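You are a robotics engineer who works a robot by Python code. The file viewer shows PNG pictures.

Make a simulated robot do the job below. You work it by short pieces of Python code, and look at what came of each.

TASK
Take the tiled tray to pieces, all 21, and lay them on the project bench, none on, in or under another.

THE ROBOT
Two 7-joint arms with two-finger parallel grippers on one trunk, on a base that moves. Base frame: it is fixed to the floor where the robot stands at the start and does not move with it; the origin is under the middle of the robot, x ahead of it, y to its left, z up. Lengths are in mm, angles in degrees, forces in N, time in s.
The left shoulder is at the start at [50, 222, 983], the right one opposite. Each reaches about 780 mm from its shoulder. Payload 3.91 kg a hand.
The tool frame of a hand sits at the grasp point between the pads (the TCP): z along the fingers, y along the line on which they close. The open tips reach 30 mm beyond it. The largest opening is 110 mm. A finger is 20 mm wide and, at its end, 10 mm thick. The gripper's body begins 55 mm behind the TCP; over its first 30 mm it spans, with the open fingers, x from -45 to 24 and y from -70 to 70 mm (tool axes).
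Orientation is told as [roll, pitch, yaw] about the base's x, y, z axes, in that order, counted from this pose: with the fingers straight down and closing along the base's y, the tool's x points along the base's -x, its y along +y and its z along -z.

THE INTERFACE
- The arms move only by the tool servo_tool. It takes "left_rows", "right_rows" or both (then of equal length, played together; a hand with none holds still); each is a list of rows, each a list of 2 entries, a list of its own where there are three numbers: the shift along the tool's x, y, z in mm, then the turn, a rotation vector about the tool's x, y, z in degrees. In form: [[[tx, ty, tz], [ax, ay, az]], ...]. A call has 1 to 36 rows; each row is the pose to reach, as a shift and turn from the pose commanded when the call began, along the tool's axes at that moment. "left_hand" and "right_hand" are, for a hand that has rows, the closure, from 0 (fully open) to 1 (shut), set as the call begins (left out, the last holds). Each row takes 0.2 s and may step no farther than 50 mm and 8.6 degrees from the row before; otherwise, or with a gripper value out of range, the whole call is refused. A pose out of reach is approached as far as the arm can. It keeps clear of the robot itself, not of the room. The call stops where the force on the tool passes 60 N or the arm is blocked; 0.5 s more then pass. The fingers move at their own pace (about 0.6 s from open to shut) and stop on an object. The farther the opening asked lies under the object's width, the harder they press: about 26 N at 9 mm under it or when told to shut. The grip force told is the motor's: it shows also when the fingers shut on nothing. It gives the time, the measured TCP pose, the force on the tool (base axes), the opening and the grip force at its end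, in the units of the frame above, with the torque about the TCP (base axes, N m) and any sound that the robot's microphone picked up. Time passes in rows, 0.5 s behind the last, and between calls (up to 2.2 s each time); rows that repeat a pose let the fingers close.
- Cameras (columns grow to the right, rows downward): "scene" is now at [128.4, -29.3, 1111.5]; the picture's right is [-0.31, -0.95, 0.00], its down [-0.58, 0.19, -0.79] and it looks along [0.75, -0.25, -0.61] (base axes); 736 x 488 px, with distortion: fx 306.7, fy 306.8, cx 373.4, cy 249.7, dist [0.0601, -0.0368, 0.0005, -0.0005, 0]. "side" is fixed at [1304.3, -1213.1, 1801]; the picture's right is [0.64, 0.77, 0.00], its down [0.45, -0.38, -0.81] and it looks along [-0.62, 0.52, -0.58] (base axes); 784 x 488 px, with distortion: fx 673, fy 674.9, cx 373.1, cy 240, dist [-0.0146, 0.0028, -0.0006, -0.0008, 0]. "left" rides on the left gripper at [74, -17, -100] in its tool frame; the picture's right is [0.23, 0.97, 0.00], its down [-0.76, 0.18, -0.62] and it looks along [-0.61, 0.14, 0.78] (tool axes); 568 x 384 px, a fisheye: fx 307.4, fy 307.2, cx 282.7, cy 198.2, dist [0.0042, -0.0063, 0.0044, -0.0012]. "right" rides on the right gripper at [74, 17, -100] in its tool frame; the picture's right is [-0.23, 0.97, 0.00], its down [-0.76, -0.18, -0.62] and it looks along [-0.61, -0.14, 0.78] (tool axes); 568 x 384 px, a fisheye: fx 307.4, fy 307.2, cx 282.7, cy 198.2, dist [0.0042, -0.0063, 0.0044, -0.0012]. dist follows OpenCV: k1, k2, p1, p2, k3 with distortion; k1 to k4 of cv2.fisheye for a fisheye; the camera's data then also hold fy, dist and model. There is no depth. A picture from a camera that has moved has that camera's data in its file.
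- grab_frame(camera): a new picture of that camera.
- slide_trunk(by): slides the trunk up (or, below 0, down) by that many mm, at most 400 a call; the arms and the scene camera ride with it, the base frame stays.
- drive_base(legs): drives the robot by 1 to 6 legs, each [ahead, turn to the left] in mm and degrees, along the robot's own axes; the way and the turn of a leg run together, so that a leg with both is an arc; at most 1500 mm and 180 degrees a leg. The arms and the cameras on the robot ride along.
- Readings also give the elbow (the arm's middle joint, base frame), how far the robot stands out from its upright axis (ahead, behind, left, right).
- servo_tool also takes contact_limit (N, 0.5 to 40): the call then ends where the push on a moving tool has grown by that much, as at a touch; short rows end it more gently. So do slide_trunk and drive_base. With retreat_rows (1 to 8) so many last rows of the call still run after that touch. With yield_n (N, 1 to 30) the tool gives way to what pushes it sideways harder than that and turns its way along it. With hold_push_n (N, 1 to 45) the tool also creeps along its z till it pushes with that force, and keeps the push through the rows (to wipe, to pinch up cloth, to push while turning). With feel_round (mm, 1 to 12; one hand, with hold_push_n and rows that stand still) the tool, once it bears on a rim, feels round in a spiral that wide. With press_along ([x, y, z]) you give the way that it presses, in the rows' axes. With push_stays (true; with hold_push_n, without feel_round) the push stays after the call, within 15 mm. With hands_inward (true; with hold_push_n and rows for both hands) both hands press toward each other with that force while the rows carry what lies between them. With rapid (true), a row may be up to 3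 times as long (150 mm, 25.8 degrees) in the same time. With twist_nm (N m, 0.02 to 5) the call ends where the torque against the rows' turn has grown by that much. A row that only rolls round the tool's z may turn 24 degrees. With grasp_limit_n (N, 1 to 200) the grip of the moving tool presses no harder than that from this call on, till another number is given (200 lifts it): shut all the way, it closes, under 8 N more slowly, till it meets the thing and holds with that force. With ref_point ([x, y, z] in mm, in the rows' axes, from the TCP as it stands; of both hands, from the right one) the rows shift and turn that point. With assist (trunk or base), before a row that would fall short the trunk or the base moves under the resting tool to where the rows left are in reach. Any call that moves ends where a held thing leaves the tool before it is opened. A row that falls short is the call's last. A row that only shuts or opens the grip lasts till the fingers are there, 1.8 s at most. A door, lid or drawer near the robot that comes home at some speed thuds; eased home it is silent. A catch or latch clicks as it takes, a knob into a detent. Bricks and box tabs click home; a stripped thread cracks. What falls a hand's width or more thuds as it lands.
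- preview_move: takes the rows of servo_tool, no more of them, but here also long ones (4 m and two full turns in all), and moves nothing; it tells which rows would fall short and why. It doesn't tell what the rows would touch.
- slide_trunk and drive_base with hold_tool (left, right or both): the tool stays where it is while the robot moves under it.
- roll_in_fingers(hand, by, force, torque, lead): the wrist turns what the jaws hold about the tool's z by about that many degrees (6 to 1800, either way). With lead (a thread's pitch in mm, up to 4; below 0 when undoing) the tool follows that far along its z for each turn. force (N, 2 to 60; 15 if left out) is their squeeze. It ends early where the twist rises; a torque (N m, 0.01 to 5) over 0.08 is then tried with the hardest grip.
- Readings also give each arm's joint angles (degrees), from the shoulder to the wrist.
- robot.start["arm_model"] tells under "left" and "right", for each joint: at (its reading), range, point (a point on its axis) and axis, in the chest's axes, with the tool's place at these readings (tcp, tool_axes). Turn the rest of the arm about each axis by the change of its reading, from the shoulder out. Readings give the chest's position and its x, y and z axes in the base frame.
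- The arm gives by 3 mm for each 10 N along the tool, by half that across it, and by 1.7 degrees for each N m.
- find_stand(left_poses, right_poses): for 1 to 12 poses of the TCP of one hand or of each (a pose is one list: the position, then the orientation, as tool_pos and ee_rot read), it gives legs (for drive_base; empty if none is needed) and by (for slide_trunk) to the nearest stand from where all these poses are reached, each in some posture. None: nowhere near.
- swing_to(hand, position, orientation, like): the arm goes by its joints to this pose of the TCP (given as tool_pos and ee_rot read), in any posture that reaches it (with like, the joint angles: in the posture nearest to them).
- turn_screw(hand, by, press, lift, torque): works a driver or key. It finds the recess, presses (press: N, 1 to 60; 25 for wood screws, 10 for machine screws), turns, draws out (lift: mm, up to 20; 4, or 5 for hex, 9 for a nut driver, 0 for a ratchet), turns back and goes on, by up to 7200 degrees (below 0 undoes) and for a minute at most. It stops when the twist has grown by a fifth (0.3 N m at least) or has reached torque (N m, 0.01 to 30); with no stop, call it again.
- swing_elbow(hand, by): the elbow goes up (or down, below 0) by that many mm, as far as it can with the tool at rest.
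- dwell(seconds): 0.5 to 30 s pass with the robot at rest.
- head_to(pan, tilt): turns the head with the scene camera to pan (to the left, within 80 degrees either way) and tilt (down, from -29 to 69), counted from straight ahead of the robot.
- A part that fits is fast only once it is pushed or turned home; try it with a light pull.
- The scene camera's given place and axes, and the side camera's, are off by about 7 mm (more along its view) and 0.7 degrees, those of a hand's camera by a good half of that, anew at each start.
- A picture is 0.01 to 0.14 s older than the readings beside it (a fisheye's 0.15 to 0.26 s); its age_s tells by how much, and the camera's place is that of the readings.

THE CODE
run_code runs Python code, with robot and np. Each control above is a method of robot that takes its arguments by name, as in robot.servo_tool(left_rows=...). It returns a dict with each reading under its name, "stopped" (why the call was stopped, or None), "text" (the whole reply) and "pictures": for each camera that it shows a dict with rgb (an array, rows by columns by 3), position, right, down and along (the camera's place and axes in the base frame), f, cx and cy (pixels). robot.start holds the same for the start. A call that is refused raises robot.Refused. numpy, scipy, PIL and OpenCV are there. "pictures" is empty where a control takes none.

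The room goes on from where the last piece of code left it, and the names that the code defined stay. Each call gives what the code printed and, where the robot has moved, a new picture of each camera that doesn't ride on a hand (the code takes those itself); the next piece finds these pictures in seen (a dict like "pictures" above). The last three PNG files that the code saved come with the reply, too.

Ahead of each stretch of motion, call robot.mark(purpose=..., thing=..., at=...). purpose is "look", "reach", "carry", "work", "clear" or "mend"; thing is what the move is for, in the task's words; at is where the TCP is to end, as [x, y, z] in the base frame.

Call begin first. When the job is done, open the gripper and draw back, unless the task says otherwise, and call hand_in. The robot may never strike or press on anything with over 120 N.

Request:
begin()

```text
The code runs in /workdir/runs/start0.
time: 0.0
left_tool_pos: [476.4, 13.3, 1082.9]
left_ee_rot: [0.0, -0.1, 0.1]
left_ft_force: [-0.1, 0.3, -0.2]
left_wrist_torque: [0.0, -0.03, 0.03]
left_opening: 110.2
left_grasp_force: 0.1
left_joint angles: [124.7, -0.1, -91.5, 44.8, -63.1, 112.9, -130.0]
left_elbow: [296.1, 202.8, 1152.9]
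right_tool_pos: [378.2, -283.5, 1096.0]
right_ee_rot: [0.1, 0.1, -0.1]
right_ft_force: [-0.3, -0.1, 0.2]
right_wrist_torque: [0.02, 0.03, 0.01]
right_opening: 110.1
right_grasp_force: 0.1
right_joint angles: [-16.9, 139.0, 42.2, 87.3, -42.8, 103.8, -150.6]
right_elbow: [134.2, -408.8, 1201.5]
trunk travel left (down, up): [-225.0, 257.0]
robot x, y, heading: [-0.6, 0.1, -0.0]
stands out: [525.0, 293.0, 293.0, 481.0]
chest position: [0.5, -0.9, 983.5]
chest axes: [[1.0, 0.0, 0.0], [0.0, 1.0, 0.0], [0.0, 0.0, 1.0]]
head pan, tilt: [-18.3, 37.5]
at 0 s; pictures: scene, side
```

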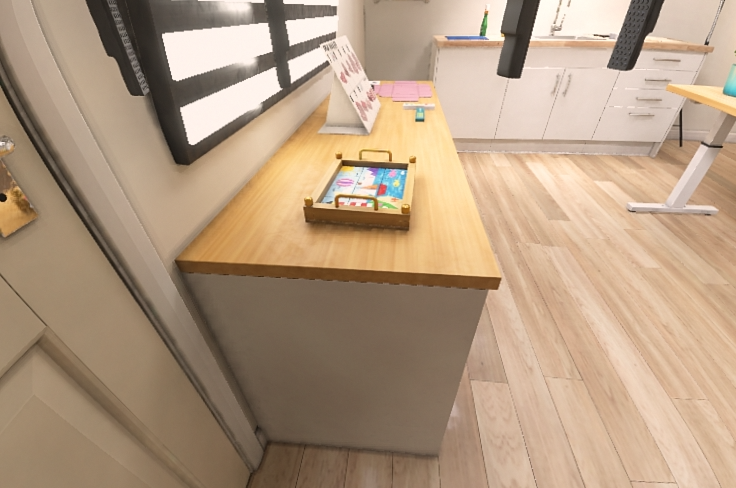

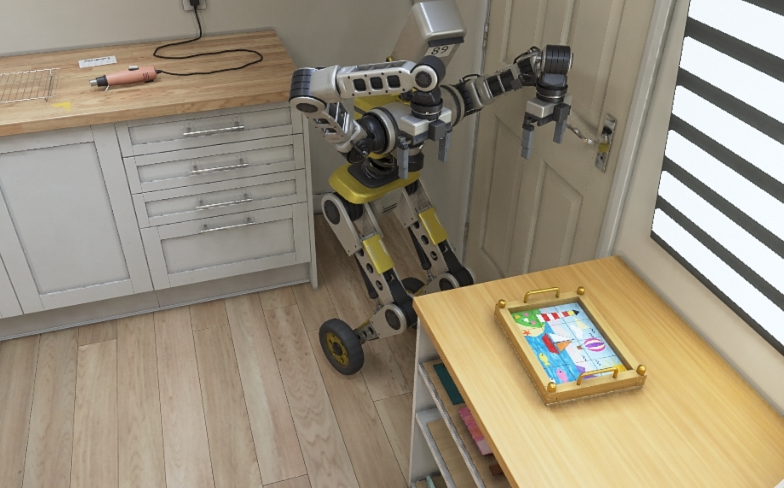

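```python
import cv2, json
from PIL import Image
print(robot.start.keys())
print(robot.start['pictures'].keys())
for k,p in robot.start['pictures'].items():
    print(k,{a:(b if a!='rgb' else b.shape) for a,b in p.items()})
def crop(p,x0,y0,x1,y1,s,name):
    im=Image.fromarray(p['rgb'] if isinstance(p,dict) else p).crop((x0,y0,x1,y1)).resize((int((x1-x0)*s),int((y1-y0)*s)),Image.LANCZOS); im.save(name)
P=robot.start['pictures']
crop(P['scene'],280,20,460,240,5,'a.png')
crop(P['side'],470,260,670,420,6,'b.png')
print(robot.start['arm_model'])
```

```text
dict_keys(['stopped', 'text', 'time', 'left_tool_pos', 'left_ee_rot', 'left_ft_force', 'left_wrist_torque', 'left_opening', 'left_grasp_force', 'left_joint angles', 'left_elbow', 'right_tool_pos', 'right_ee_rot', 'right_ft_force', 'right_wrist_torque', 'right_opening', 'right_grasp_force', 'right_joint angles', 'right_elbow', 'trunk travel left (down, up)', 'robot x, y, heading', 'stands out', 'chest position', 'chest axes', 'head pan, tilt', 'pictures', 'arm_model'])
dict_keys(['scene', 'right', 'left', 'side'])
scene {'position': array([ 128.4,  -29.3, 1111.5]), 'right': array([-0.3143, -0.9493,  0.    ]), 'down': array([-0.5784,  0.1915, -0.793 ]), 'along': array([ 0.7528, -0.2493, -0.6092]), 'f': 306.7, 'cx': 373.4, 'cy': 249.7, 'fy': 306.8, 'dist': array([ 0.0601, -0.0368,  0.0005, -0.0005,  0.    ]), 'model': 'radial', 'age_s': 0.045, 'rgb': (488, 736, 3)}
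right {'position': array([ 306. , -266.8, 1194.5]), 'right': array([ 2.283e-01,  9.736e-01, -3.000e-04]), 'down': array([ 0.7602, -0.1781,  0.6249]), 'along': array([ 0.6083, -0.1428, -0.7807]), 'f': 307.4, 'cx': 282.7, 'cy': 198.2, 'fy': 307.2, 'dist': array([ 0.0042, -0.0063,  0.0044, -0.0012]), 'model': 'fisheye', 'age_s': 0.187, 'rgb': (384, 568, 3)}
left {'position': array([ 404.5,   -5. , 1182.9]), 'right': array([-2.290e-01,  9.734e-01, -2.000e-04]), 'down': array([0.7618, 0.1793, 0.6225]), 'along': array([ 0.6059,  0.1424, -0.7827]), 'f': 307.4, 'cx': 282.7, 'cy': 198.2, 'fy': 307.2, 'dist': array([ 0.0042, -0.0063,  0.0044, -0.0012]), 'model': 'fisheye', 'age_s': 0.177, 'rgb': (384, 568, 3)}
side {'position': array([ 1304.3, -1213.1,  1801. ]), 'right': array([0.643 , 0.7659, 0.    ]), 'down': array([ 0.4474, -0.3756, -0.8116]), 'along': array([-0.6216,  0.5219, -0.5841]), 'f': 673.0, 'cx': 373.1, 'cy': 240.0, 'fy': 674.9, 'dist': array([-0.0146,  0.0028, -0.0006, -0.0008,  0.    ]), 'model': 'radial', 'age_s': 0.036, 'rgb': (488, 784, 3)}
{'left': {'at': [124.74, -0.06, -91.5, 44.8, -63.09, 112.85, -129.99], 'range': [[-66.0, 170.0], [-23.0, 147.0], [-147.0, 147.0], [2.0, 144.0], [-164.0, 164.0], [-115.0, 115.0], [-172.0, 172.0]], 'point': [[50.0, 157.8, 0.0], [50.0, 222.2, 0.0], [123.4, 222.2, 50.9], [294.8, 202.0, 169.2], [360.9, 151.1, 213.3], [477.0, 13.1, 289.5], [477.0, 13.0, 234.5]], 'axis': [[0.0, -1.0, 0.0], [-0.5699, 0.0, 0.8217], [-0.8217, 0.001, -0.5699], [0.5697, 0.0263, -0.8214], [-0.593, 0.7051, -0.3888], [0.7652, 0.6438, 0.0003], [-0.0005, 0.0002, 1.0]], 'slides': [False, False, False, False, False, False, False], 'tcp': [477.1, 13.0, 99.5], 'tool_axes': [[-1.0, -0.0014, -0.0005], [-0.0014, 1.0, -0.0002], [0.0005, -0.0002, -1.0]]}, 'right': {'at':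 [-16.86, 139.03, 42.18, 87.34, -42.85, 103.84, -150.58], 'range': [[-66.0, 170.0], [-23.0, 147.0], [-147.0, 147.0], [2.0, 144.0], [-164.0, 164.0], [-115.0, 115.0], [-172.0, 172.0]], 'point': [[50.0, -157.8, 0.0], [50.0, -222.2, 0.0], [69.5, -280.8, 64.5], [131.9, -407.2, 219.2], [213.5, -376.9, 255.5], [379.2, -283.7, 302.5], [379.2, -283.7, 247.5]], 'axis': [[0.0, -1.0, 0.0], [-0.957, 0.0, 0.29], [0.219, -0.6556, 0.7227], [-0.5017, 0.5596, 0.6597], [0.8461, 0.476, 0.2397], [-0.4902, 0.8716, -0.0008], [0.0007, -0.0005, -1.0]], 'slides': [False, False, False, False, False, False, False], 'tcp': [379.3, -283.8, 112.5], 'tool_axes': [[-1.0, 0.0013, -0.0007], [0.0013, 1.0, -0.0005], [0.0007, -0.0005, -1.0]]}}
at 0 s; pictures: a.png, b.png
```

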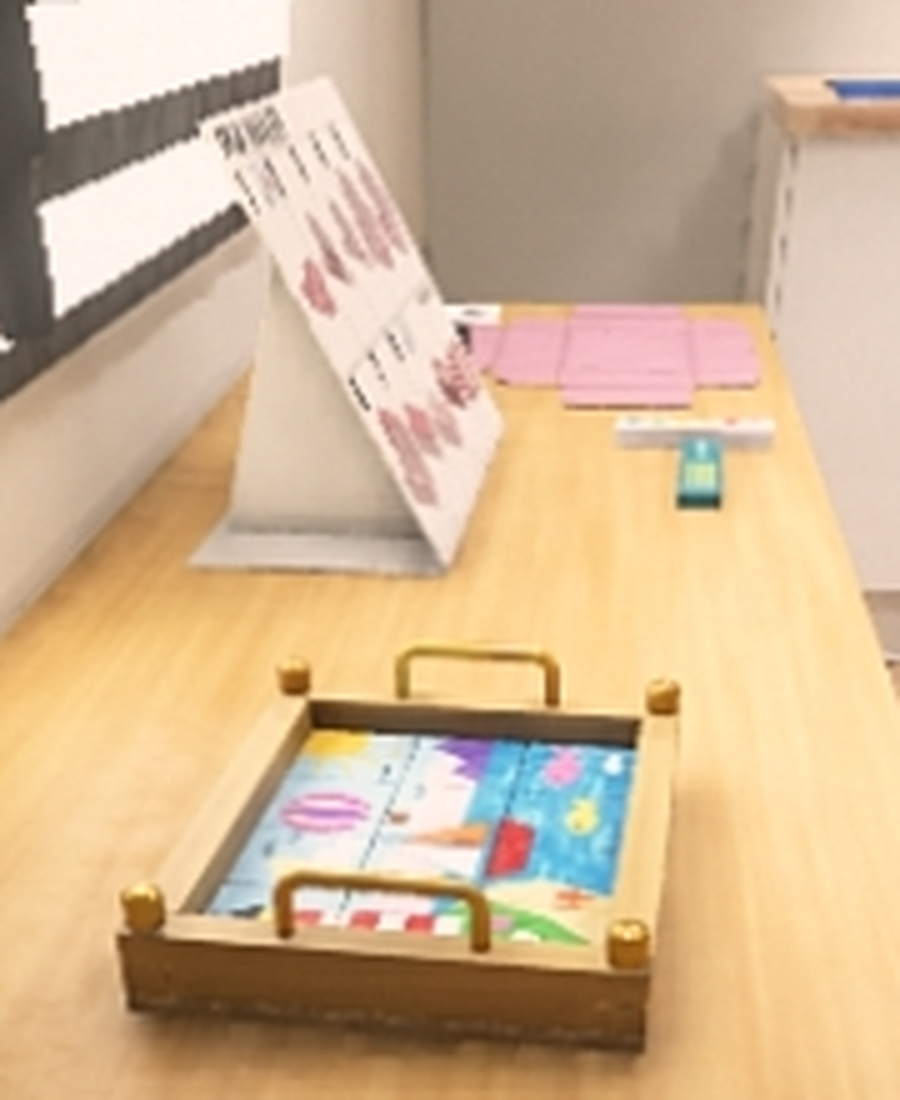

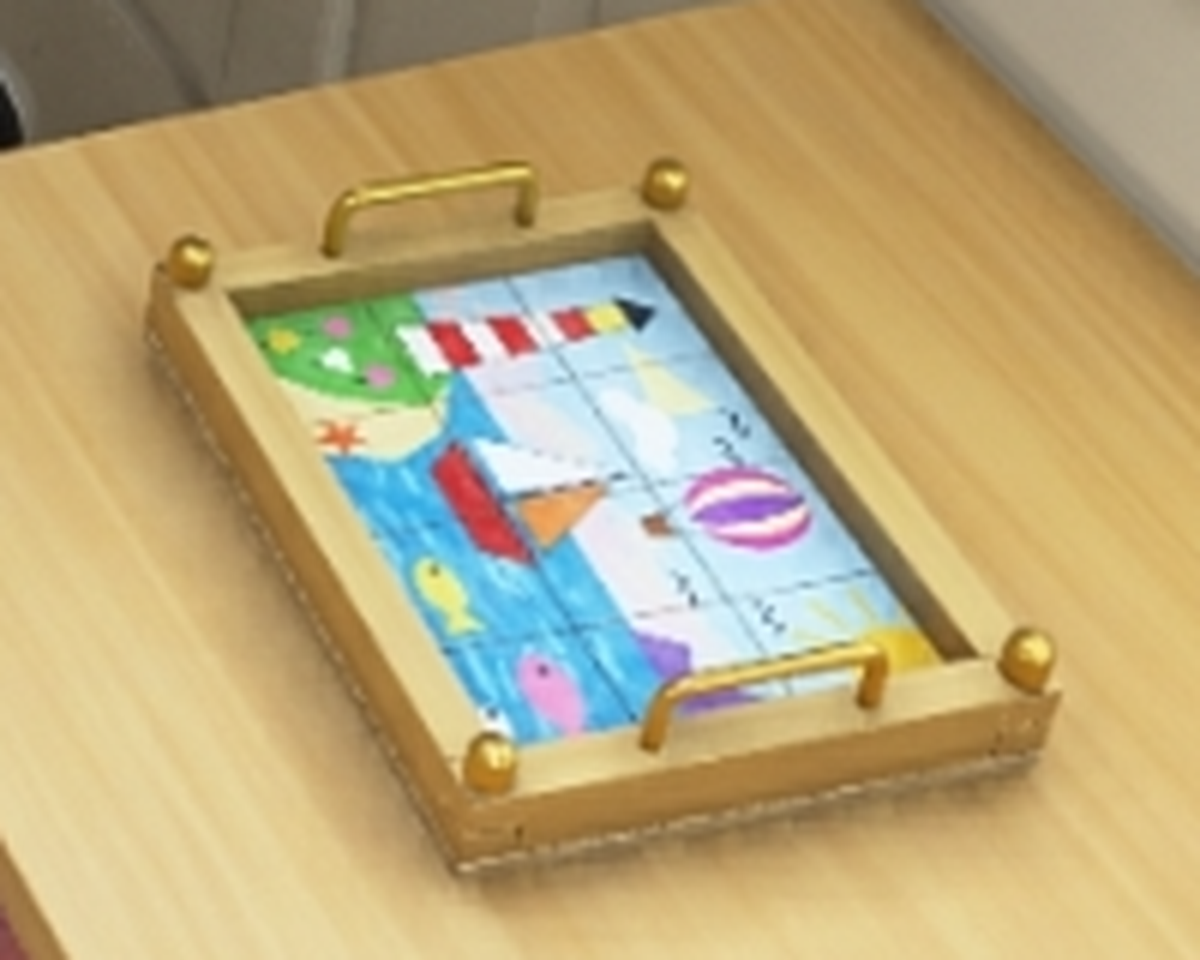

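```python
crop(P['left'],0,0,568,384,2,'a.png')
crop(P['right'],0,0,568,384,2,'b.png')
crop(P['scene'],0,0,736,488,2,'c.png')
```

```text
at 0 s; pictures: a.png, b.png, c.png
```

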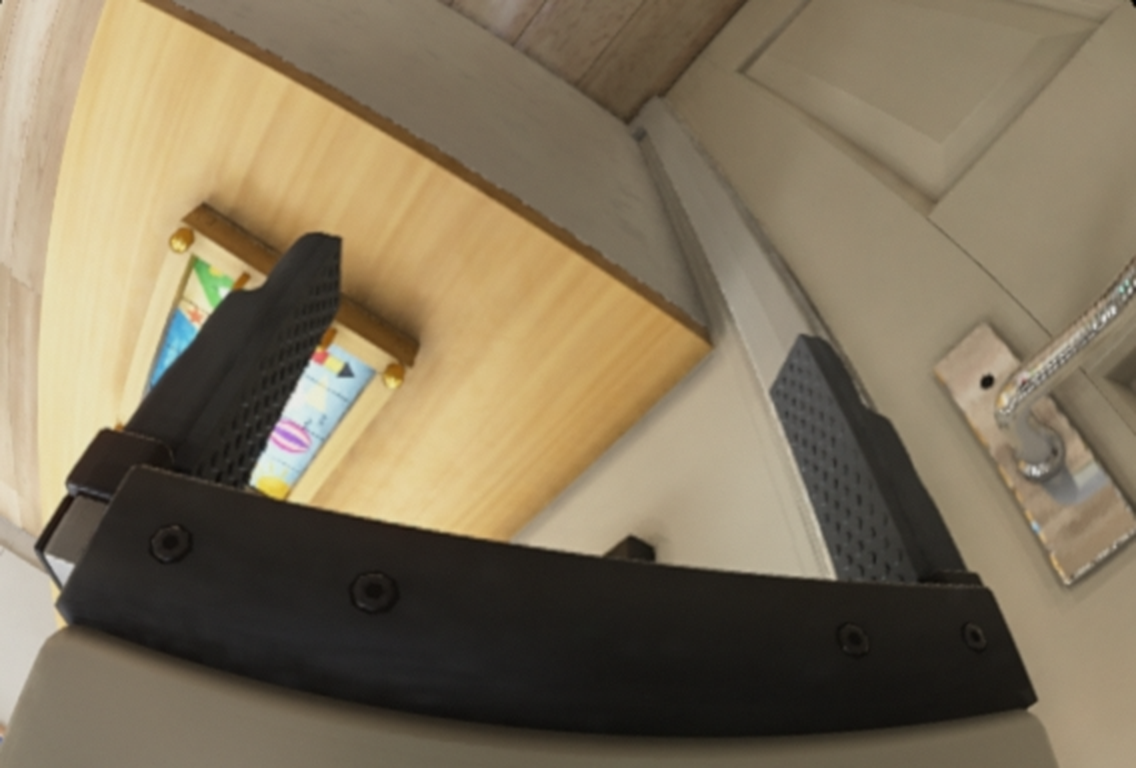

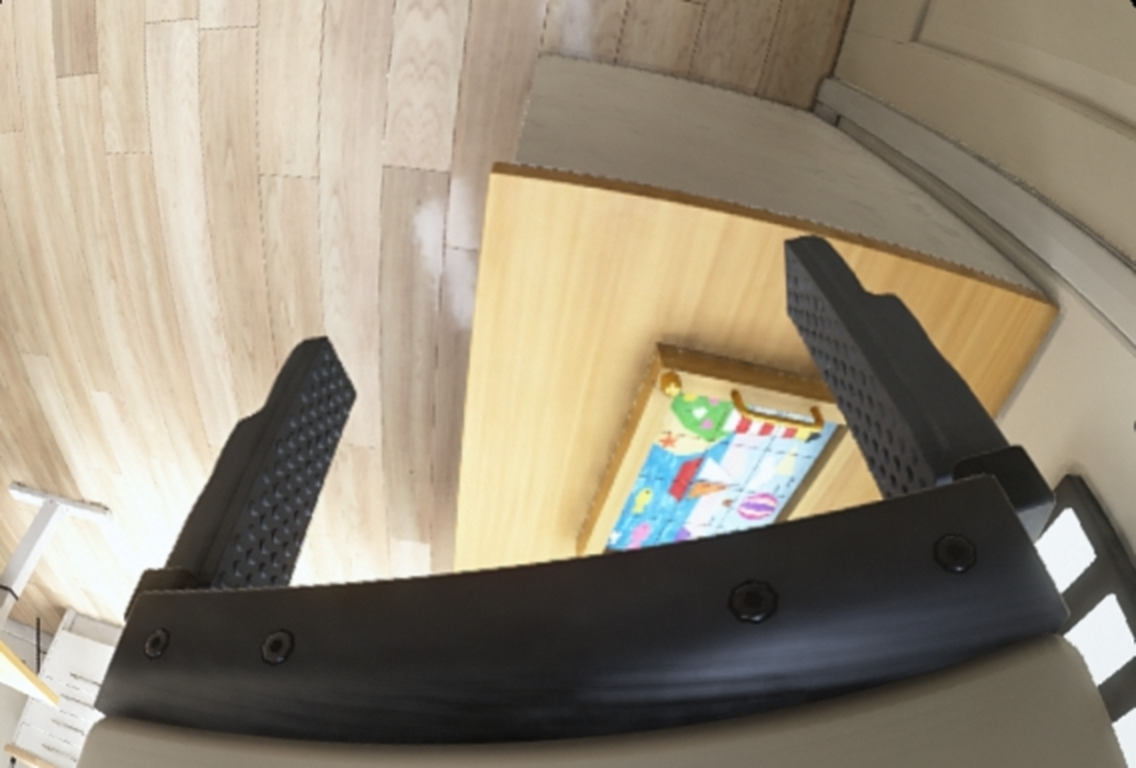

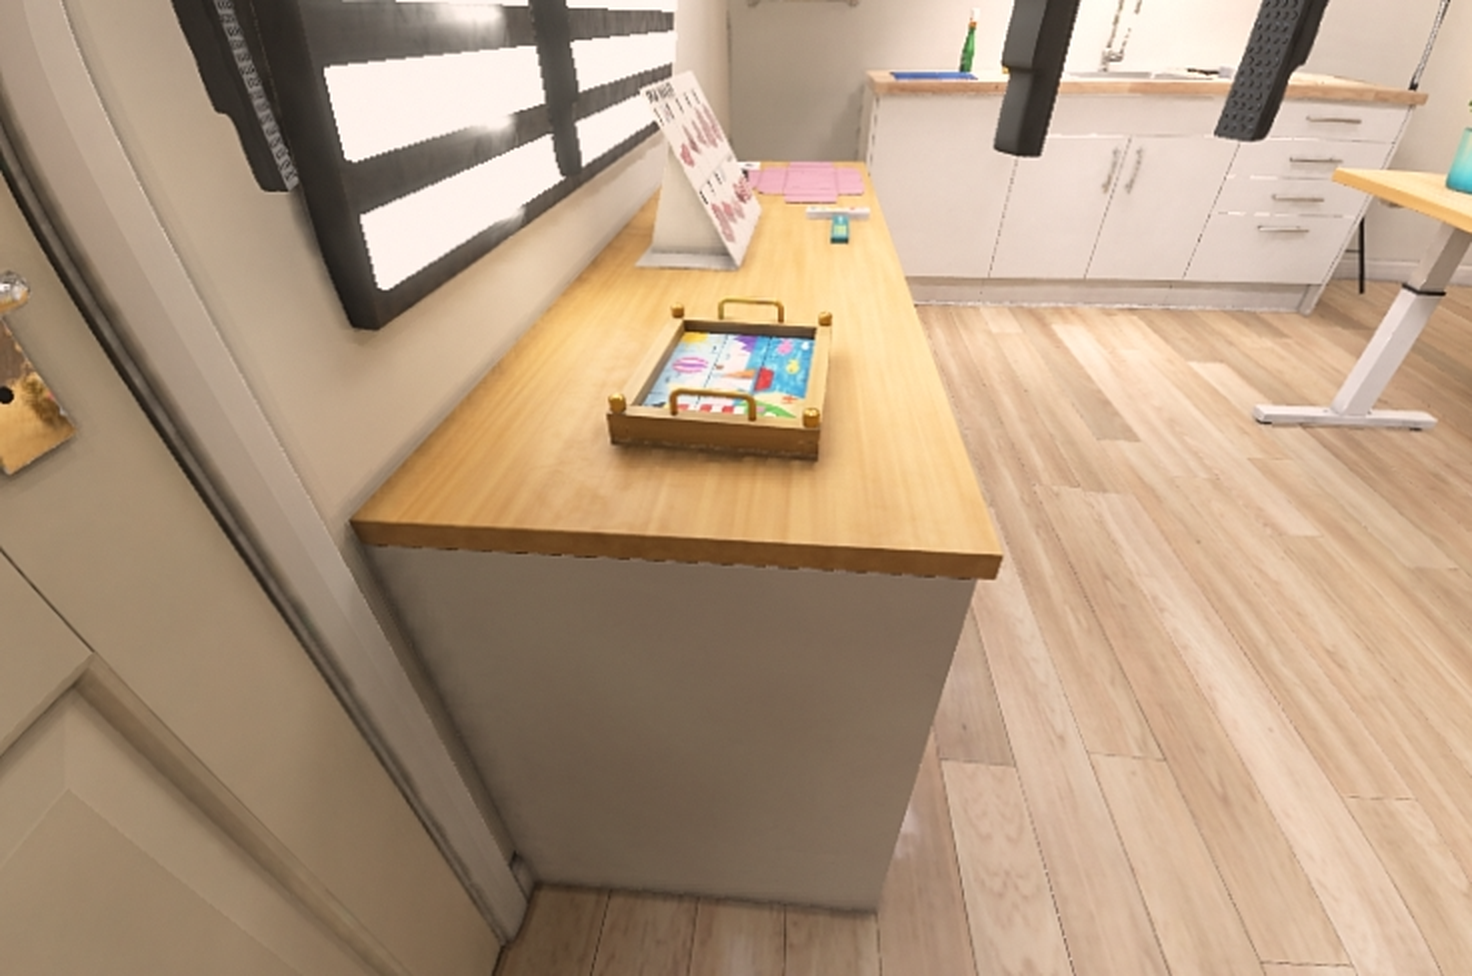

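```python
from scipy.spatial.transform import Rotation as Rot
from scipy.optimize import least_squares
np.set_printoptions(precision=1,suppress=True,linewidth=160)
def Kof(p): return np.array([[p['f'],0,p['cx']],[0,p.get('fy',p['f']),p['cy']],[0,0,1.]])
def Rof(p):
    M=np.array([p['right'],p['down'],p['along']],float)
    U,_,Vt=np.linalg.svd(M); return U@Vt
def ray(p,uv):
    pts=np.array(uv,float).reshape(-1,1,2)
    if p['model']=='fisheye': n=cv2.fisheye.undistortPoints(pts,Kof(p),np.array(p['dist'],float))
    else: n=cv2.undistortPointsIter(pts,Kof(p),np.array(p['dist'],float),None,None,(3,50,1e-9))
    n=n.reshape(-1,2); d=np.c_[n,np.ones(len(n))]@Rof(p); d/=np.linalg.norm(d,axis=1)[:,None]
    return d if np.ndim(uv)>1 else d[0]
def proj(p,X):
    X=np.array(X,float); one=X.ndim==1; X=X.reshape(-1,3)
    c=(X-p['position'])@Rof(p).T
    if p['model']=='fisheye':
        r=np.hypot(c[:,0],c[:,1]); th=np.arctan2(r,c[:,2]); k=p['dist']
        td=th*(1+k[0]*th**2+k[1]*th**4+k[2]*th**6+k[3]*th**8)
        uv=np.c_[p['f']*td*c[:,0]/np.maximum(r,1e-9)+p['cx'],p['fy']*td*c[:,1]/np.maximum(r,1e-9)+p['cy']]
    else:
        uv,_=cv2.projectPoints(c.reshape(-1,1,3),np.zeros(3),np.zeros(3),Kof(p),np.array(p['dist'],float)); uv=uv.reshape(-1,2)
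    return uv[0] if one else uv
def onz(p,uv,z):
    d=ray(p,uv); o=np.array(p['position'],float)
    if d.ndim==1: return o+d*(z-o[2])/d[2]
    return o+d*((z-o[2])/d[:,2])[:,None]
def tri(obs):
    A=np.zeros((3,3));b=np.zeros(3)
    for p,uv in obs:
        d=ray(p,uv);M=np.eye(3)-np.outer(d,d);A+=M;b+=M@p['position']
    X=np.linalg.solve(A,b)
    return X,[np.round(proj(p,X)-uv,1).tolist() for p,uv in obs]
sc,sd,L0,R0=P['scene'],P['side'],P['left'],P['right']
a=lambda x,y:(280+x/5-.5,20+y/5-.5)
b=lambda x,y:(470+x/6-.5,260+y/6-.5)
h=lambda x,y:(x/2-.5,y/2-.5)
pins={'NR':[(sc,a(628,942)),(sd,b(190,260)),(L0,h(181,240)),(R0,h(671,384))],
'NL':[(sc,a(143,905)),(sd,b(665,183)),(L0,h(394,376))],
'FR':[(sc,a(662,695)),(sd,b(490,762))],
'FL':[(sc,a(293,677)),(sd,b(1027,657))]}
for k,o in pins.items(): print(k,*tri(o))
print('bench NR',*tri([(sc,h(1001,557)),(sd,(412.5,297.5)),(R0,h(492,172))]))
print('bench NL',*tri([(sc,h(351,521)),(sd,(615,256)),(L0,h(710,346)),(R0,h(1058,309))]))
```

```text
NR [ 615.  -254.8  805. ] [[-0.9, 0.7], [1.3, -0.3], [-1.4, -1.0], [-1.1, 0.1]]
NL [703.5 -77.7 805.3] [[-0.4, 0.9], [2.4, -0.9], [-2.9, -2.3]]
FR [ 843.1 -372.9  808.3] [[0.2, 0.1], [0.3, -0.1]]
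FL [ 929.7 -196.1  807.1] [[0.5, 0.4], [0.7, -0.5]]
bench NR [ 428.8 -354.1  753. ] [[-0.6, 0.2], [0.4, -0.2], [-1.3, -0.1]]
bench NL [647.5 170.4 756.1] [[0.7, 0.9], [3.8, -2.7], [-3.3, -3.5], [-0.7, -0.6]]
at 0 s; pictures: none, as the robot has not moved
```

```python
crop(sd,280,0,600,400,3,'a.png')
ZB=755
O=np.array([429,-354.]); 
for n,uv in [('card fl',a(192,567)),('card fr',a(445,573)),('card far',a(500,450)),('teal',a(698,507)),('bench far R',a(762,305)),('benchR mid',a(899,680)),('wall',a(0,640)),('wall2',a(245,375))]:
    X=onz(sc,uv,ZB); print(n,X)
for n,uv in [('front edge',(412.5,297.5)),('front edge2',(513,487)),('wall',(615,256)),('wall2',(783,414))]:
    print(n,onz(sd,uv,ZB))
print('wheel',onz(sd,(341,346),100))
```

```text
card fl [1309.8 -203.4  755. ]
card fr [1239.5 -378.2  755. ]
card far [1563.5 -534.1  755. ]
teal [1336.4 -627.7  755. ]
bench far R [ 2144.1 -1092.9   755. ]
benchR mid [ 944.3 -583.1  755. ]
wall [1193.2  -54.8  755. ]
wall2 [1946.  -376.9  755. ]
front edge [ 430.4 -357.   755. ]
front edge2 [ 921.2 -568.4  755. ]
wall [647.1 154.4 755. ]
wall2 [1158.8  -36.5  755. ]
wheel [ -86.6 -194.2  100. ]
at 0 s; pictures: a.png
```

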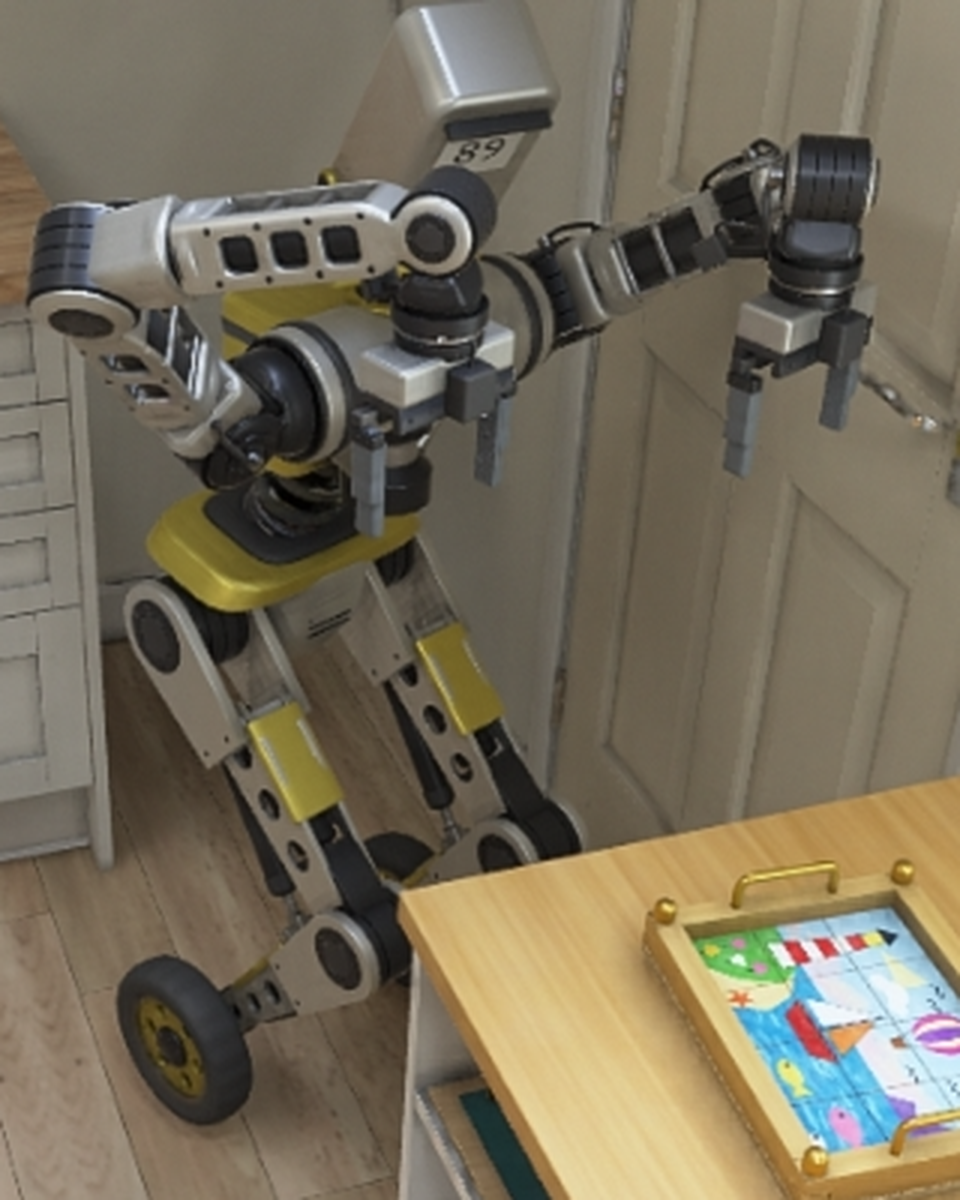

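```python
ang=np.radians(-23.2)
U=np.array([np.cos(ang),np.sin(ang),0]);V=np.array([-np.sin(ang),np.cos(ang),0]);Z=np.array([0,0,1.])
O=np.array([429.5,-355.5,0])
def B(u,v,z=0): return O+U*u+V*v+Z*z
def toB(X):
    X=np.array(X,float); d=X-O; return np.stack([d@U,d@V,X[...,2]],-1)
for k,o in pins.items(): print(k,toB(tri(o)[0]))
print('robot',toB([0,0,0]))
print('counter',toB(onz(sd,(299,92),900)),toB(onz(sd,(0,124),900)),toB(onz(sd,(316,288),0)),toB(onz(sd,(0,342),0)))
print('desk',toB(onz(sc,(628,210),0)),toB(onz(sc,(717,213),0)))
def endpose(legs,x=0,y=0,th=0):
    for d,t in legs:
        t=np.radians(t)
        if abs(t)<1e-6: x+=d*np.cos(th);y+=d*np.sin(th)
        else:
            r=d/t; x+=r*(np.sin(th+t)-np.sin(th)); y+=-r*(np.cos(th+t)-np.cos(th))
        th+=t
    return x,y,np.degrees(th)
for args in [dict(right_poses=[list(B(u,v,790))+[0,0,66.8] for u,v in [(140,350),(400,350),(140,150),(700,100),(700,250)]]),
             dict(left_poses=[list(B(u,v,790))+[0,0,66.8] for u,v in [(140,350),(400,350),(140,150),(700,100),(700,250)]]),
             dict(left_poses=[list(B(u,v,790))+[0,0,66.8] for u,v in [(140,350),(140,150)]],right_poses=[list(B(u,v,790))+[0,0,66.8] for u,v in [(400,350),(400,150),(700,100)]]),
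             dict(left_poses=[list(B(u,v,790))+[0,0,66.8] for u,v in [(140,290),(140,150)]],right_poses=[list(B(u,v,790))+[0,0,66.8] for u,v in [(400,290),(400,150),(700,100)]])]:
    try:
        r=robot.find_stand(**args); print(r['text'])
        if r.get('legs'):
            x,y,t=endpose(r['legs']); print('  ->',toB([x,y,0]),t)
    except Exception as e: print('ERR',e)
```

```text
NR [130.8 165.7 805. ]
NL [142.4 363.2 805.3]
FR [387.  146.9 808.3]
FL [397.  343.6 807.1]
robot [-534.8  157.6    0. ]
counter [-924.6  -74.3  900. ] [-955.1 -987.9  900. ] [-995.3  -46.4    0. ] [-1029.4 -1266.7     0. ]
desk [ 1640.5 -1424.8     0. ] [ 1655.4 -2028.      0. ]
legs: [[0.0, -56.3], [811.2, 0.0], [0.0, 146.3]]
by: 0.0
  -> [ 144.7 -285.4    0. ] 90.00000000000001
legs: [[0.0, -51.3], [960.5, 0.0], [0.0, 36.3]]
by: 0.0
  -> [ 312.5 -294.9    0. ] -14.999999999999996
legs: None
by: None
legs: [[0.0, -56.3], [811.2, 0.0], [0.0, 116.3]]
by: 0.0
  -> [ 144.7 -285.4    0. ] 59.99999999999999
at 0 s; pictures: scene, side
```

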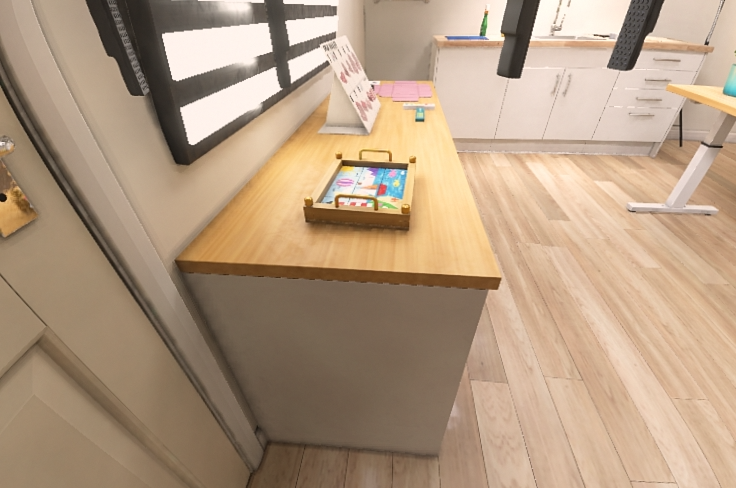

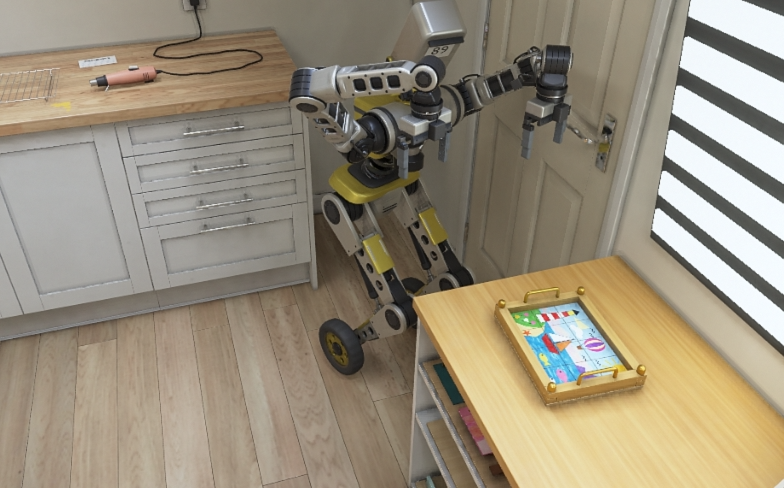

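```python
import time
for u0 in (270,350,450):
  for vv in (280,300,320,340):
    args=dict(left_poses=[list(B(u0-200,vv,790))+[0,0,66.8]],right_poses=[list(B(u0+200,vv,790))+[0,0,66.8]])
    t0=time.time()
    r=robot.find_stand(**args)
    if r.get('legs'):
        x,y,t=endpose(r['legs']); print(u0,vv,'  ->',toB([x,y,0]),round(t),r['by'],round(time.time()-t0,1))
    else: print(u0,vv,None)
```

```text
270 280   -> [ 144.7 -285.4    0. ] 60 0.0 0.3
270 300 None
270 320 None
270 340 None
350 280   -> [ 312.5 -294.9    0. ] 60 0.0 0.3
350 300 None
350 320 None
350 340 None
450 280 None
450 300 None
450 320 None
450 340 None
at 0 s; pictures: scene, side
```

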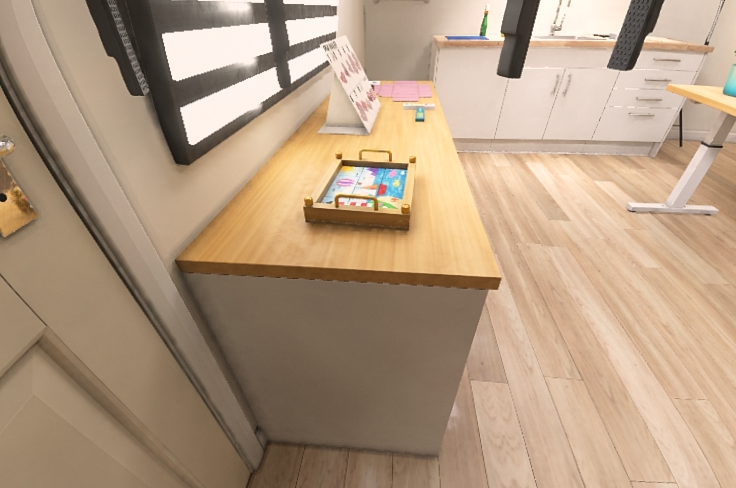

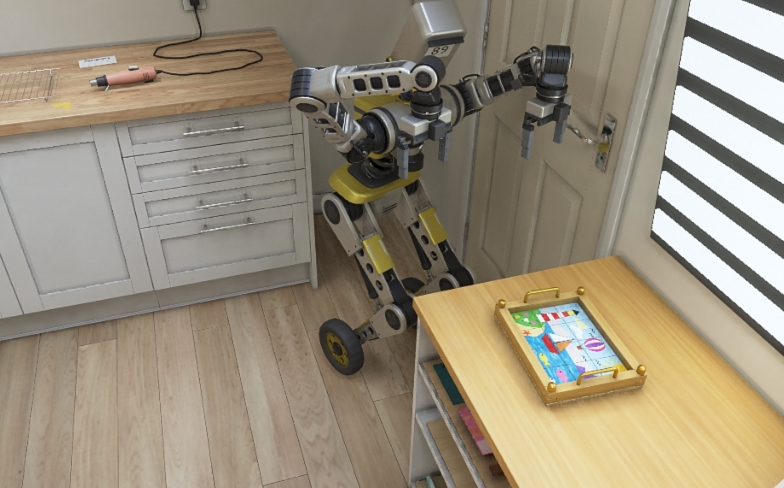

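```python
S=robot.start
def show(r,keys=('stopped','time','left_tool_pos','left_ee_rot','left_ft_force','left_opening','left_grasp_force','right_tool_pos','right_ee_rot','right_ft_force','right_opening','right_grasp_force','robot x, y, heading')):
    for k in keys:
        if k in r: print(k,':',r[k])
r1=80; leg1=[r1*np.radians(93.2),-93.2]
# end of the arc at (290,-400), heading square to the bench
x,y,t=endpose([leg1]); p1=toB([x,y,0]); print(p1,t)
sol=np.linalg.solve(np.array([[np.cos(np.radians(70)),1+np.sin(np.radians(70))],[-np.sin(np.radians(70)),np.cos(np.radians(70))]]),np.array([290-p1[0],-400-p1[1]]))
print(sol)
legs=[leg1,[sol[0],0],[sol[1]*np.radians(160),160]]
legs=[[float(a_),float(b_)] for a_,b_ in legs]
x,y,t=endpose(legs); print(toB([x,y,0]),t,legs)
robot.mark(purpose='reach',thing='tiled tray',at=[float(q) for q in B(277,190,1083)])
S=robot.drive_base(legs=legs)
print(S['text']); print(toB(list(S['robot x, y, heading'][:2])+[0]))
```

```text
[-428.1  111.4    0. ] -93.2
[638.  257.7]
[ 290. -400.    0.] 66.8 [[130.13174902869721, -93.2], [638.010021802588, 0.0], [719.710671819367, 160.0]]
time: 13.7
left_tool_pos: [759.9, -411.8, 1082.5]
left_ee_rot: [0.0, 0.0, 64.4]
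left_ft_force: [-0.6, -0.2, 0.2]
left_wrist_torque: [0.0, -0.01, -0.02]
left_opening: 110.2
left_grasp_force: 0.1
left_joint angles: [124.7, 0.1, -91.4, 45.1, -63.1, 112.8, -129.8]
left_elbow: [509.7, -493.5, 1153.5]
right_tool_pos: [984.3, -627.4, 1095.1]
right_ee_rot: [-0.1, 0.0, 64.3]
right_ft_force: [0.7, 0.6, 0.6]
right_wrist_torque: [-0.01, -0.02, -0.01]
right_opening: 110.1
right_grasp_force: 0.0
right_joint angles: [-16.9, 139.1, 42.2, 87.3, -42.8, 103.8, -150.5]
right_elbow: [988.6, -905.3, 1202.6]
trunk travel left (down, up): [-225.0, 257.0]
robot x, y, heading: [568.2, -849.3, 64.5]
stands out: [525.0, 293.0, 293.0, 481.0]
chest position: [565.8, -846.5, 982.7]
chest axes: [[0.4325, 0.9016, -0.0003], [-0.9016, 0.4325, -0.0002], [0.0, 0.0004, 1.0]]
head pan, tilt: [-18.3, 37.5]
cut short: leg 3
[ 322.  -399.2    0. ]
at 14 s; pictures: scene, side
```

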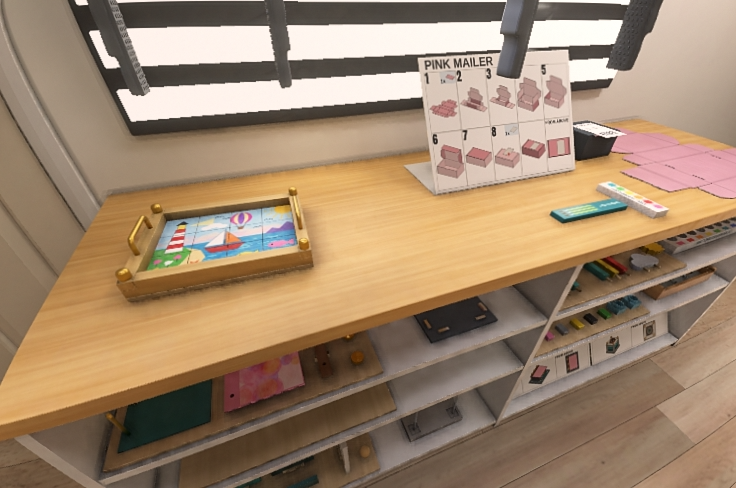

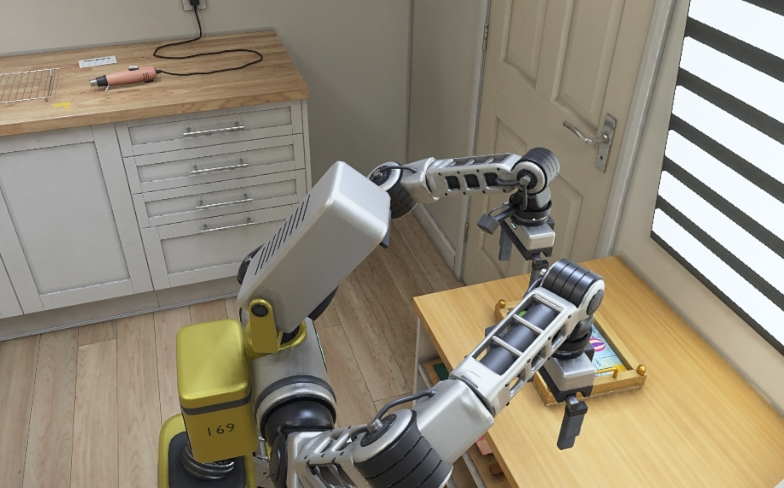

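```python
print({k:v for k,v in S.items() if k not in ('pictures','text')})
def grab(c):
    r=robot.grab_frame(camera=c); return r['pictures'][c]
sc1=seen['scene']; sd1=seen['side']
L1=grab('left'); R1=grab('right')
crop(L1,0,0,568,384,2,'a.png'); crop(R1,0,0,568,384,2,'b.png'); crop(sc1,100,170,330,320,5,'c.png')
```

```text
{'stopped': None, 'time': 13.7, 'left_tool_pos': [759.9, -411.8, 1082.5], 'left_ee_rot': [0.0, 0.0, 64.4], 'left_ft_force': [-0.6, -0.2, 0.2], 'left_wrist_torque': [0.0, -0.01, -0.02], 'left_opening': 110.2, 'left_grasp_force': 0.1, 'left_joint angles': [124.7, 0.1, -91.4, 45.1, -63.1, 112.8, -129.8], 'left_elbow': [509.7, -493.5, 1153.5], 'right_tool_pos': [984.3, -627.4, 1095.1], 'right_ee_rot': [-0.1, 0.0, 64.3], 'right_ft_force': [0.7, 0.6, 0.6], 'right_wrist_torque': [-0.01, -0.02, -0.01], 'right_opening': 110.1, 'right_grasp_force': 0.0, 'right_joint angles': [-16.9, 139.1, 42.2, 87.3, -42.8, 103.8, -150.5], 'right_elbow': [988.6, -905.3, 1202.6], 'trunk travel left (down, up)': [-225.0, 257.0], 'robot x, y, heading': [568.2, -849.3, 64.5], 'stands out': [525.0, 293.0, 293.0, 481.0], 'chest position': [565.8, -846.5, 982.7], 'chest axes': [[0.4325, 0.9016, -0.0003], [-0.9016, 0.4325, -0.0002], [0.0, 0.0004, 1.0]], 'head pan, tilt': [-18.3, 37.5], 'cut short': 'leg 3'}
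at 14 s; pictures: a.png, b.png, c.png
```

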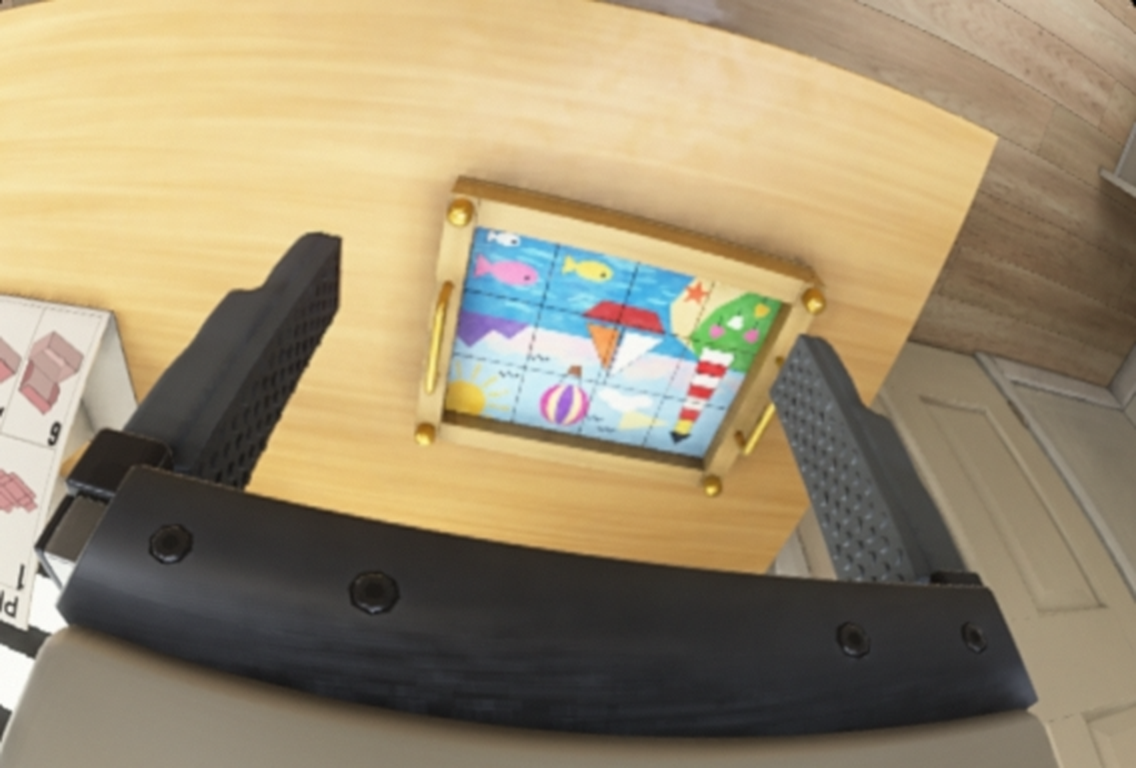

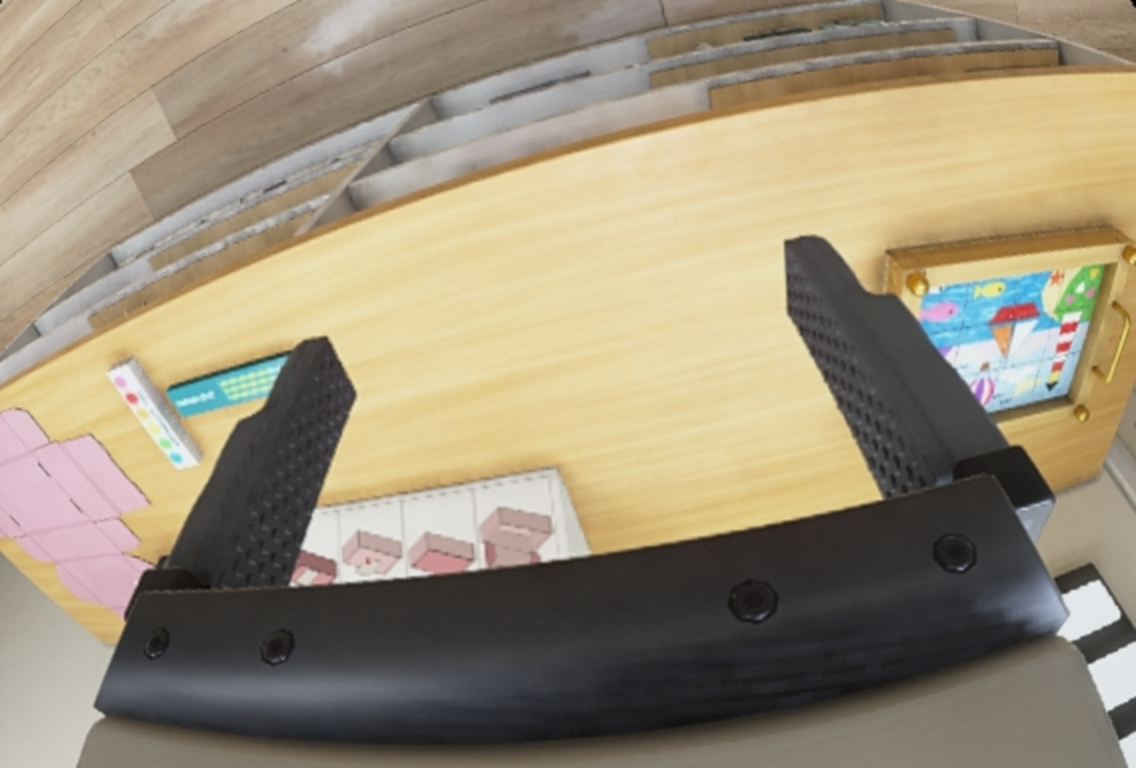

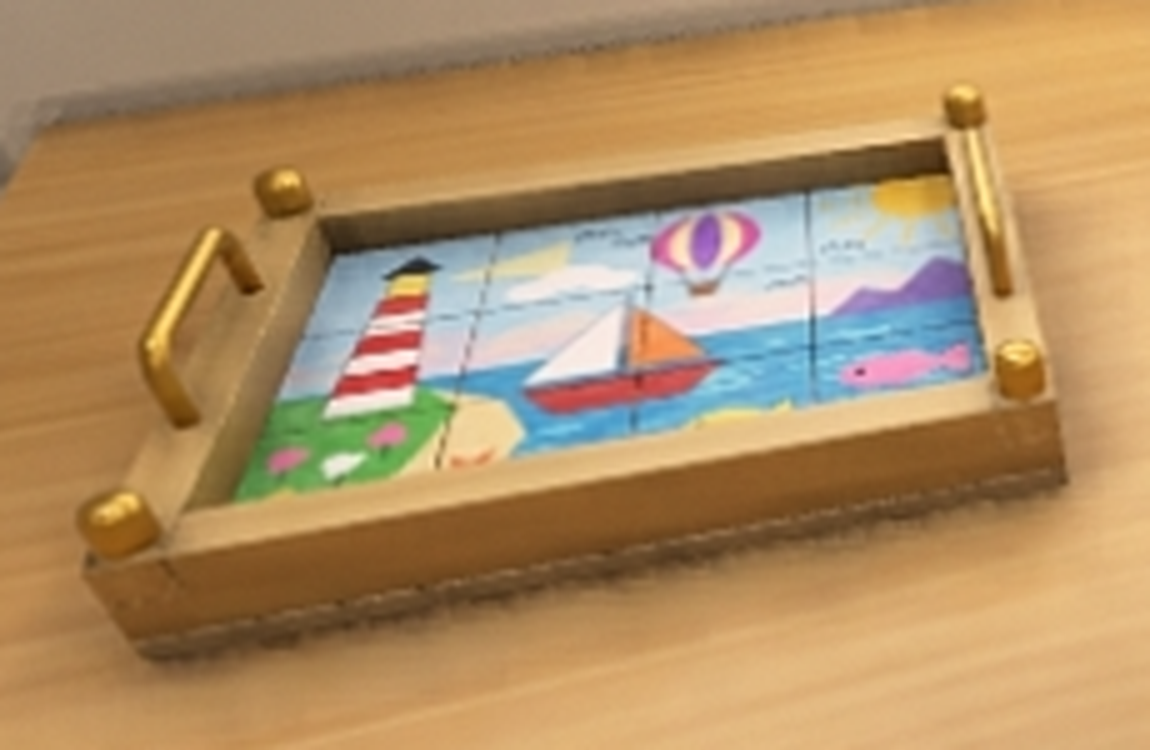

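```python
AM=robot.start['arm_model']
def fk(hand,q,full=False):
    m=AM[hand]; Rm=np.eye(3); t=np.zeros(3); pts=[]
    for i in range(7):
        ax=np.array(m['axis'][i]); ax=ax/np.linalg.norm(ax); p=np.array(m['point'][i])
        pts.append(Rm@p+t)
        Ri=Rot.from_rotvec(ax*np.radians(q[i]-m['at'][i])).as_matrix()
        t=t+Rm@(p-Ri@p); Rm=Rm@Ri
    X=Rm@np.array(m['tcp'])+t; Rt=Rm@np.array(m['tool_axes']).T
    return (X,Rt,np.array(pts)) if full else (X,Rt)
R_DOWN=np.diag([-1.,1,-1])
def rpy2R(r): return Rot.from_euler('xyz',r,degrees=True).as_matrix()@R_DOWN
def R2rpy(R): return Rot.from_matrix(R@R_DOWN.T).as_euler('xyz',degrees=True)
def chest(S): return np.array(S['chest position']),np.array(S['chest axes']).T
for hd in ('left','right'):
    c,Rc=chest(S); X,Rt=fk(hd,S[hd+'_joint angles']); print(c+Rc@X,S[hd+'_tool_pos'],R2rpy(Rc@Rt),S[hd+'_ee_rot'])
def ik(hand,X,R,c,Rc,q0,w=0.002):
    lo,hi=np.array(AM[hand]['range']).T
    Xc=Rc.T@(X-c); Rr=Rc.T@R; q0=np.clip(q0,lo+1.01,hi-1.01)
    def f(q):
        x,r=fk(hand,q); return np.r_[x-Xc,Rot.from_matrix(r@Rr.T).as_rotvec()*300,w*(q-q0)]
    s=least_squares(f,q0,bounds=(lo+1,hi-1)); e=f(s.x)
    return s.x,np.linalg.norm(e[:3]),np.degrees(np.linalg.norm(e[3:6])/300)
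HB=66.8
def ori(yaw=0,tilt=0,side=0):
    # yaw from the bench's normal; tilt>0: fingertips point away along the yawed forward axis; side>0: tips point to the left
    return (Rot.from_euler('z',HB+yaw,degrees=True)*Rot.from_euler('y',-tilt,degrees=True)*Rot.from_euler('x',side,degrees=True)).as_matrix()@R_DOWN
print(toB(O+ori(0,30)[:,2]*100),toB(O+ori(0,0,30)[:,2]*100))
c=B(322,-290,983); Rc=Rot.from_euler('z',66.8,degrees=True).as_matrix()
for hd,u,v,z,yaw,tilt in [('left',142,363,820,0,20),('left',142,363,820,0,30),('left',142,363,880,0,30),('left',131,166,820,0,0),('left',131,166,820,0,30),('right',397,344,820,0,25),('right',387,147,820,0,0),
   ('right',390,245,840,90,0),('right',390,245,840,-90,0),('left',136,265,840,90,0),('left',136,265,840,-90,0),('right',270,155,810,90,0),('right',270,155,810,-90,0),('right',295,290,795,0,0),('right',295,290,795,0,15),('left',235,290,795,0,0),('right',235,290,795,0,20),('right',175,290,795,0,30),
   ('right',800,200,790,0,0),('right',600,100,790,0,-35),('left',60,100,790,0,-35)]:
    q,e,er=ik(hd,B(u,v,z),ori(yaw,tilt),c,Rc,np.array(S[hd+'_joint angles']))
    print(hd,u,v,z,yaw,tilt,q,round(e,1),round(er,1))
```

```text
[ 760.1 -410.9 1081.8] [759.9, -411.8, 1082.5] [-0.1 -0.  64.5] [0.0, 0.0, 64.4]
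[ 985.4 -626.8 1095.2] [984.3, -627.4, 1095.1] [-0.  -0.  64.2] [-0.1, 0.0, 64.3]
[  0.   50.  -86.6] [-50.    0.  -86.6]
left 142 363 820 0 20 [  98.6   21.2 -105.6   54.   -87.2   67.8 -146.2] 0.0 0.0
left 142 363 820 0 30 [  99.3   27.1 -106.9   67.3  -98.4   59.  -134.7] 0.0 0.0
left 142 363 880 0 30 [ 104.7   26.7 -104.6   65.8  -94.3   64.9 -138.2] 0.0 0.0
left 131 166 820 0 0 [ 104.8   43.4 -104.6   99.7  -80.2   84.  -125.6] 0.0 0.0
left 131 166 820 0 30 [ 101.8   53.7 -103.2  123.5 -115.3   73.5 -105.2] 0.0 0.0
right 397 344 820 0 25 [ -65.   146.    59.4   93.7  -93.1   50.4 -119.1] 97.5 9.1
right 387 147 820 0 0 [ -65.   146.    66.6  108.3  -73.1   70.5 -112.1] 45.8 5.3
right 390 245 840 90 0 [ -65.   146.    65.5  116.8  -94.7   64.1 -171. ] 105.9 25.2
right 390 245 840 -90 0 [-65.  146.   66.2  94.7 -70.6  70.6 -35.2] 79.5 9.1
left 136 265 840 90 0 [ 106.5   27.4 -110.7   67.7  -71.5   84.   -53.3] 0.0 0.0
left 136 265 840 -90 0 [ 129.5   20.7 -146.   112.2  -96.6   40.8 -171. ] 101.0 27.8
right 270 155 810 90 0 [ -65.   146.    69.2  124.5  -88.6   60.  -171. ] 132.2 20.1
right 270 155 810 -90 0 [-65.  146.   68.8 113.3 -74.4  62.3 -16.2] 129.3 14.0
right 295 290 795 0 0 [ -65.   146.    62.8   99.1  -72.4   58.  -121.8] 164.9 17.1
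right 295 290 795 0 15 [ -65.   146.    62.5  103.5  -88.    52.5 -112.5] 150.3 14.5
left 235 290 795 0 0 [  96.2    9.7 -103.9   50.4  -77.    84.1 -140.8] 0.0 0.0
right 235 290 795 0 20 [ -65.   146.    64.   107.6  -94.8   49.5 -105.8] 188.2 17.2
right 175 290 795 0 30 [ -65.   146.    64.8  112.1 -107.4   46.5  -96.6] 227.9 19.6
right 800 200 790 0 0 [ -65.   118.6   50.9   73.9  -75.6   76.7 -171. ] 12.6 2.7
right 600 100 790 0 -35 [ -60.6  144.3   34.2   86.5  -42.7   89.1 -155.2] 0.0 0.0
left 60 100 790 0 -35 [  98.2   46.2 -109.2   87.   -61.5  104.5 -140.6] 0.0 0.0
at 14 s; pictures: none, as the robot has not moved
```

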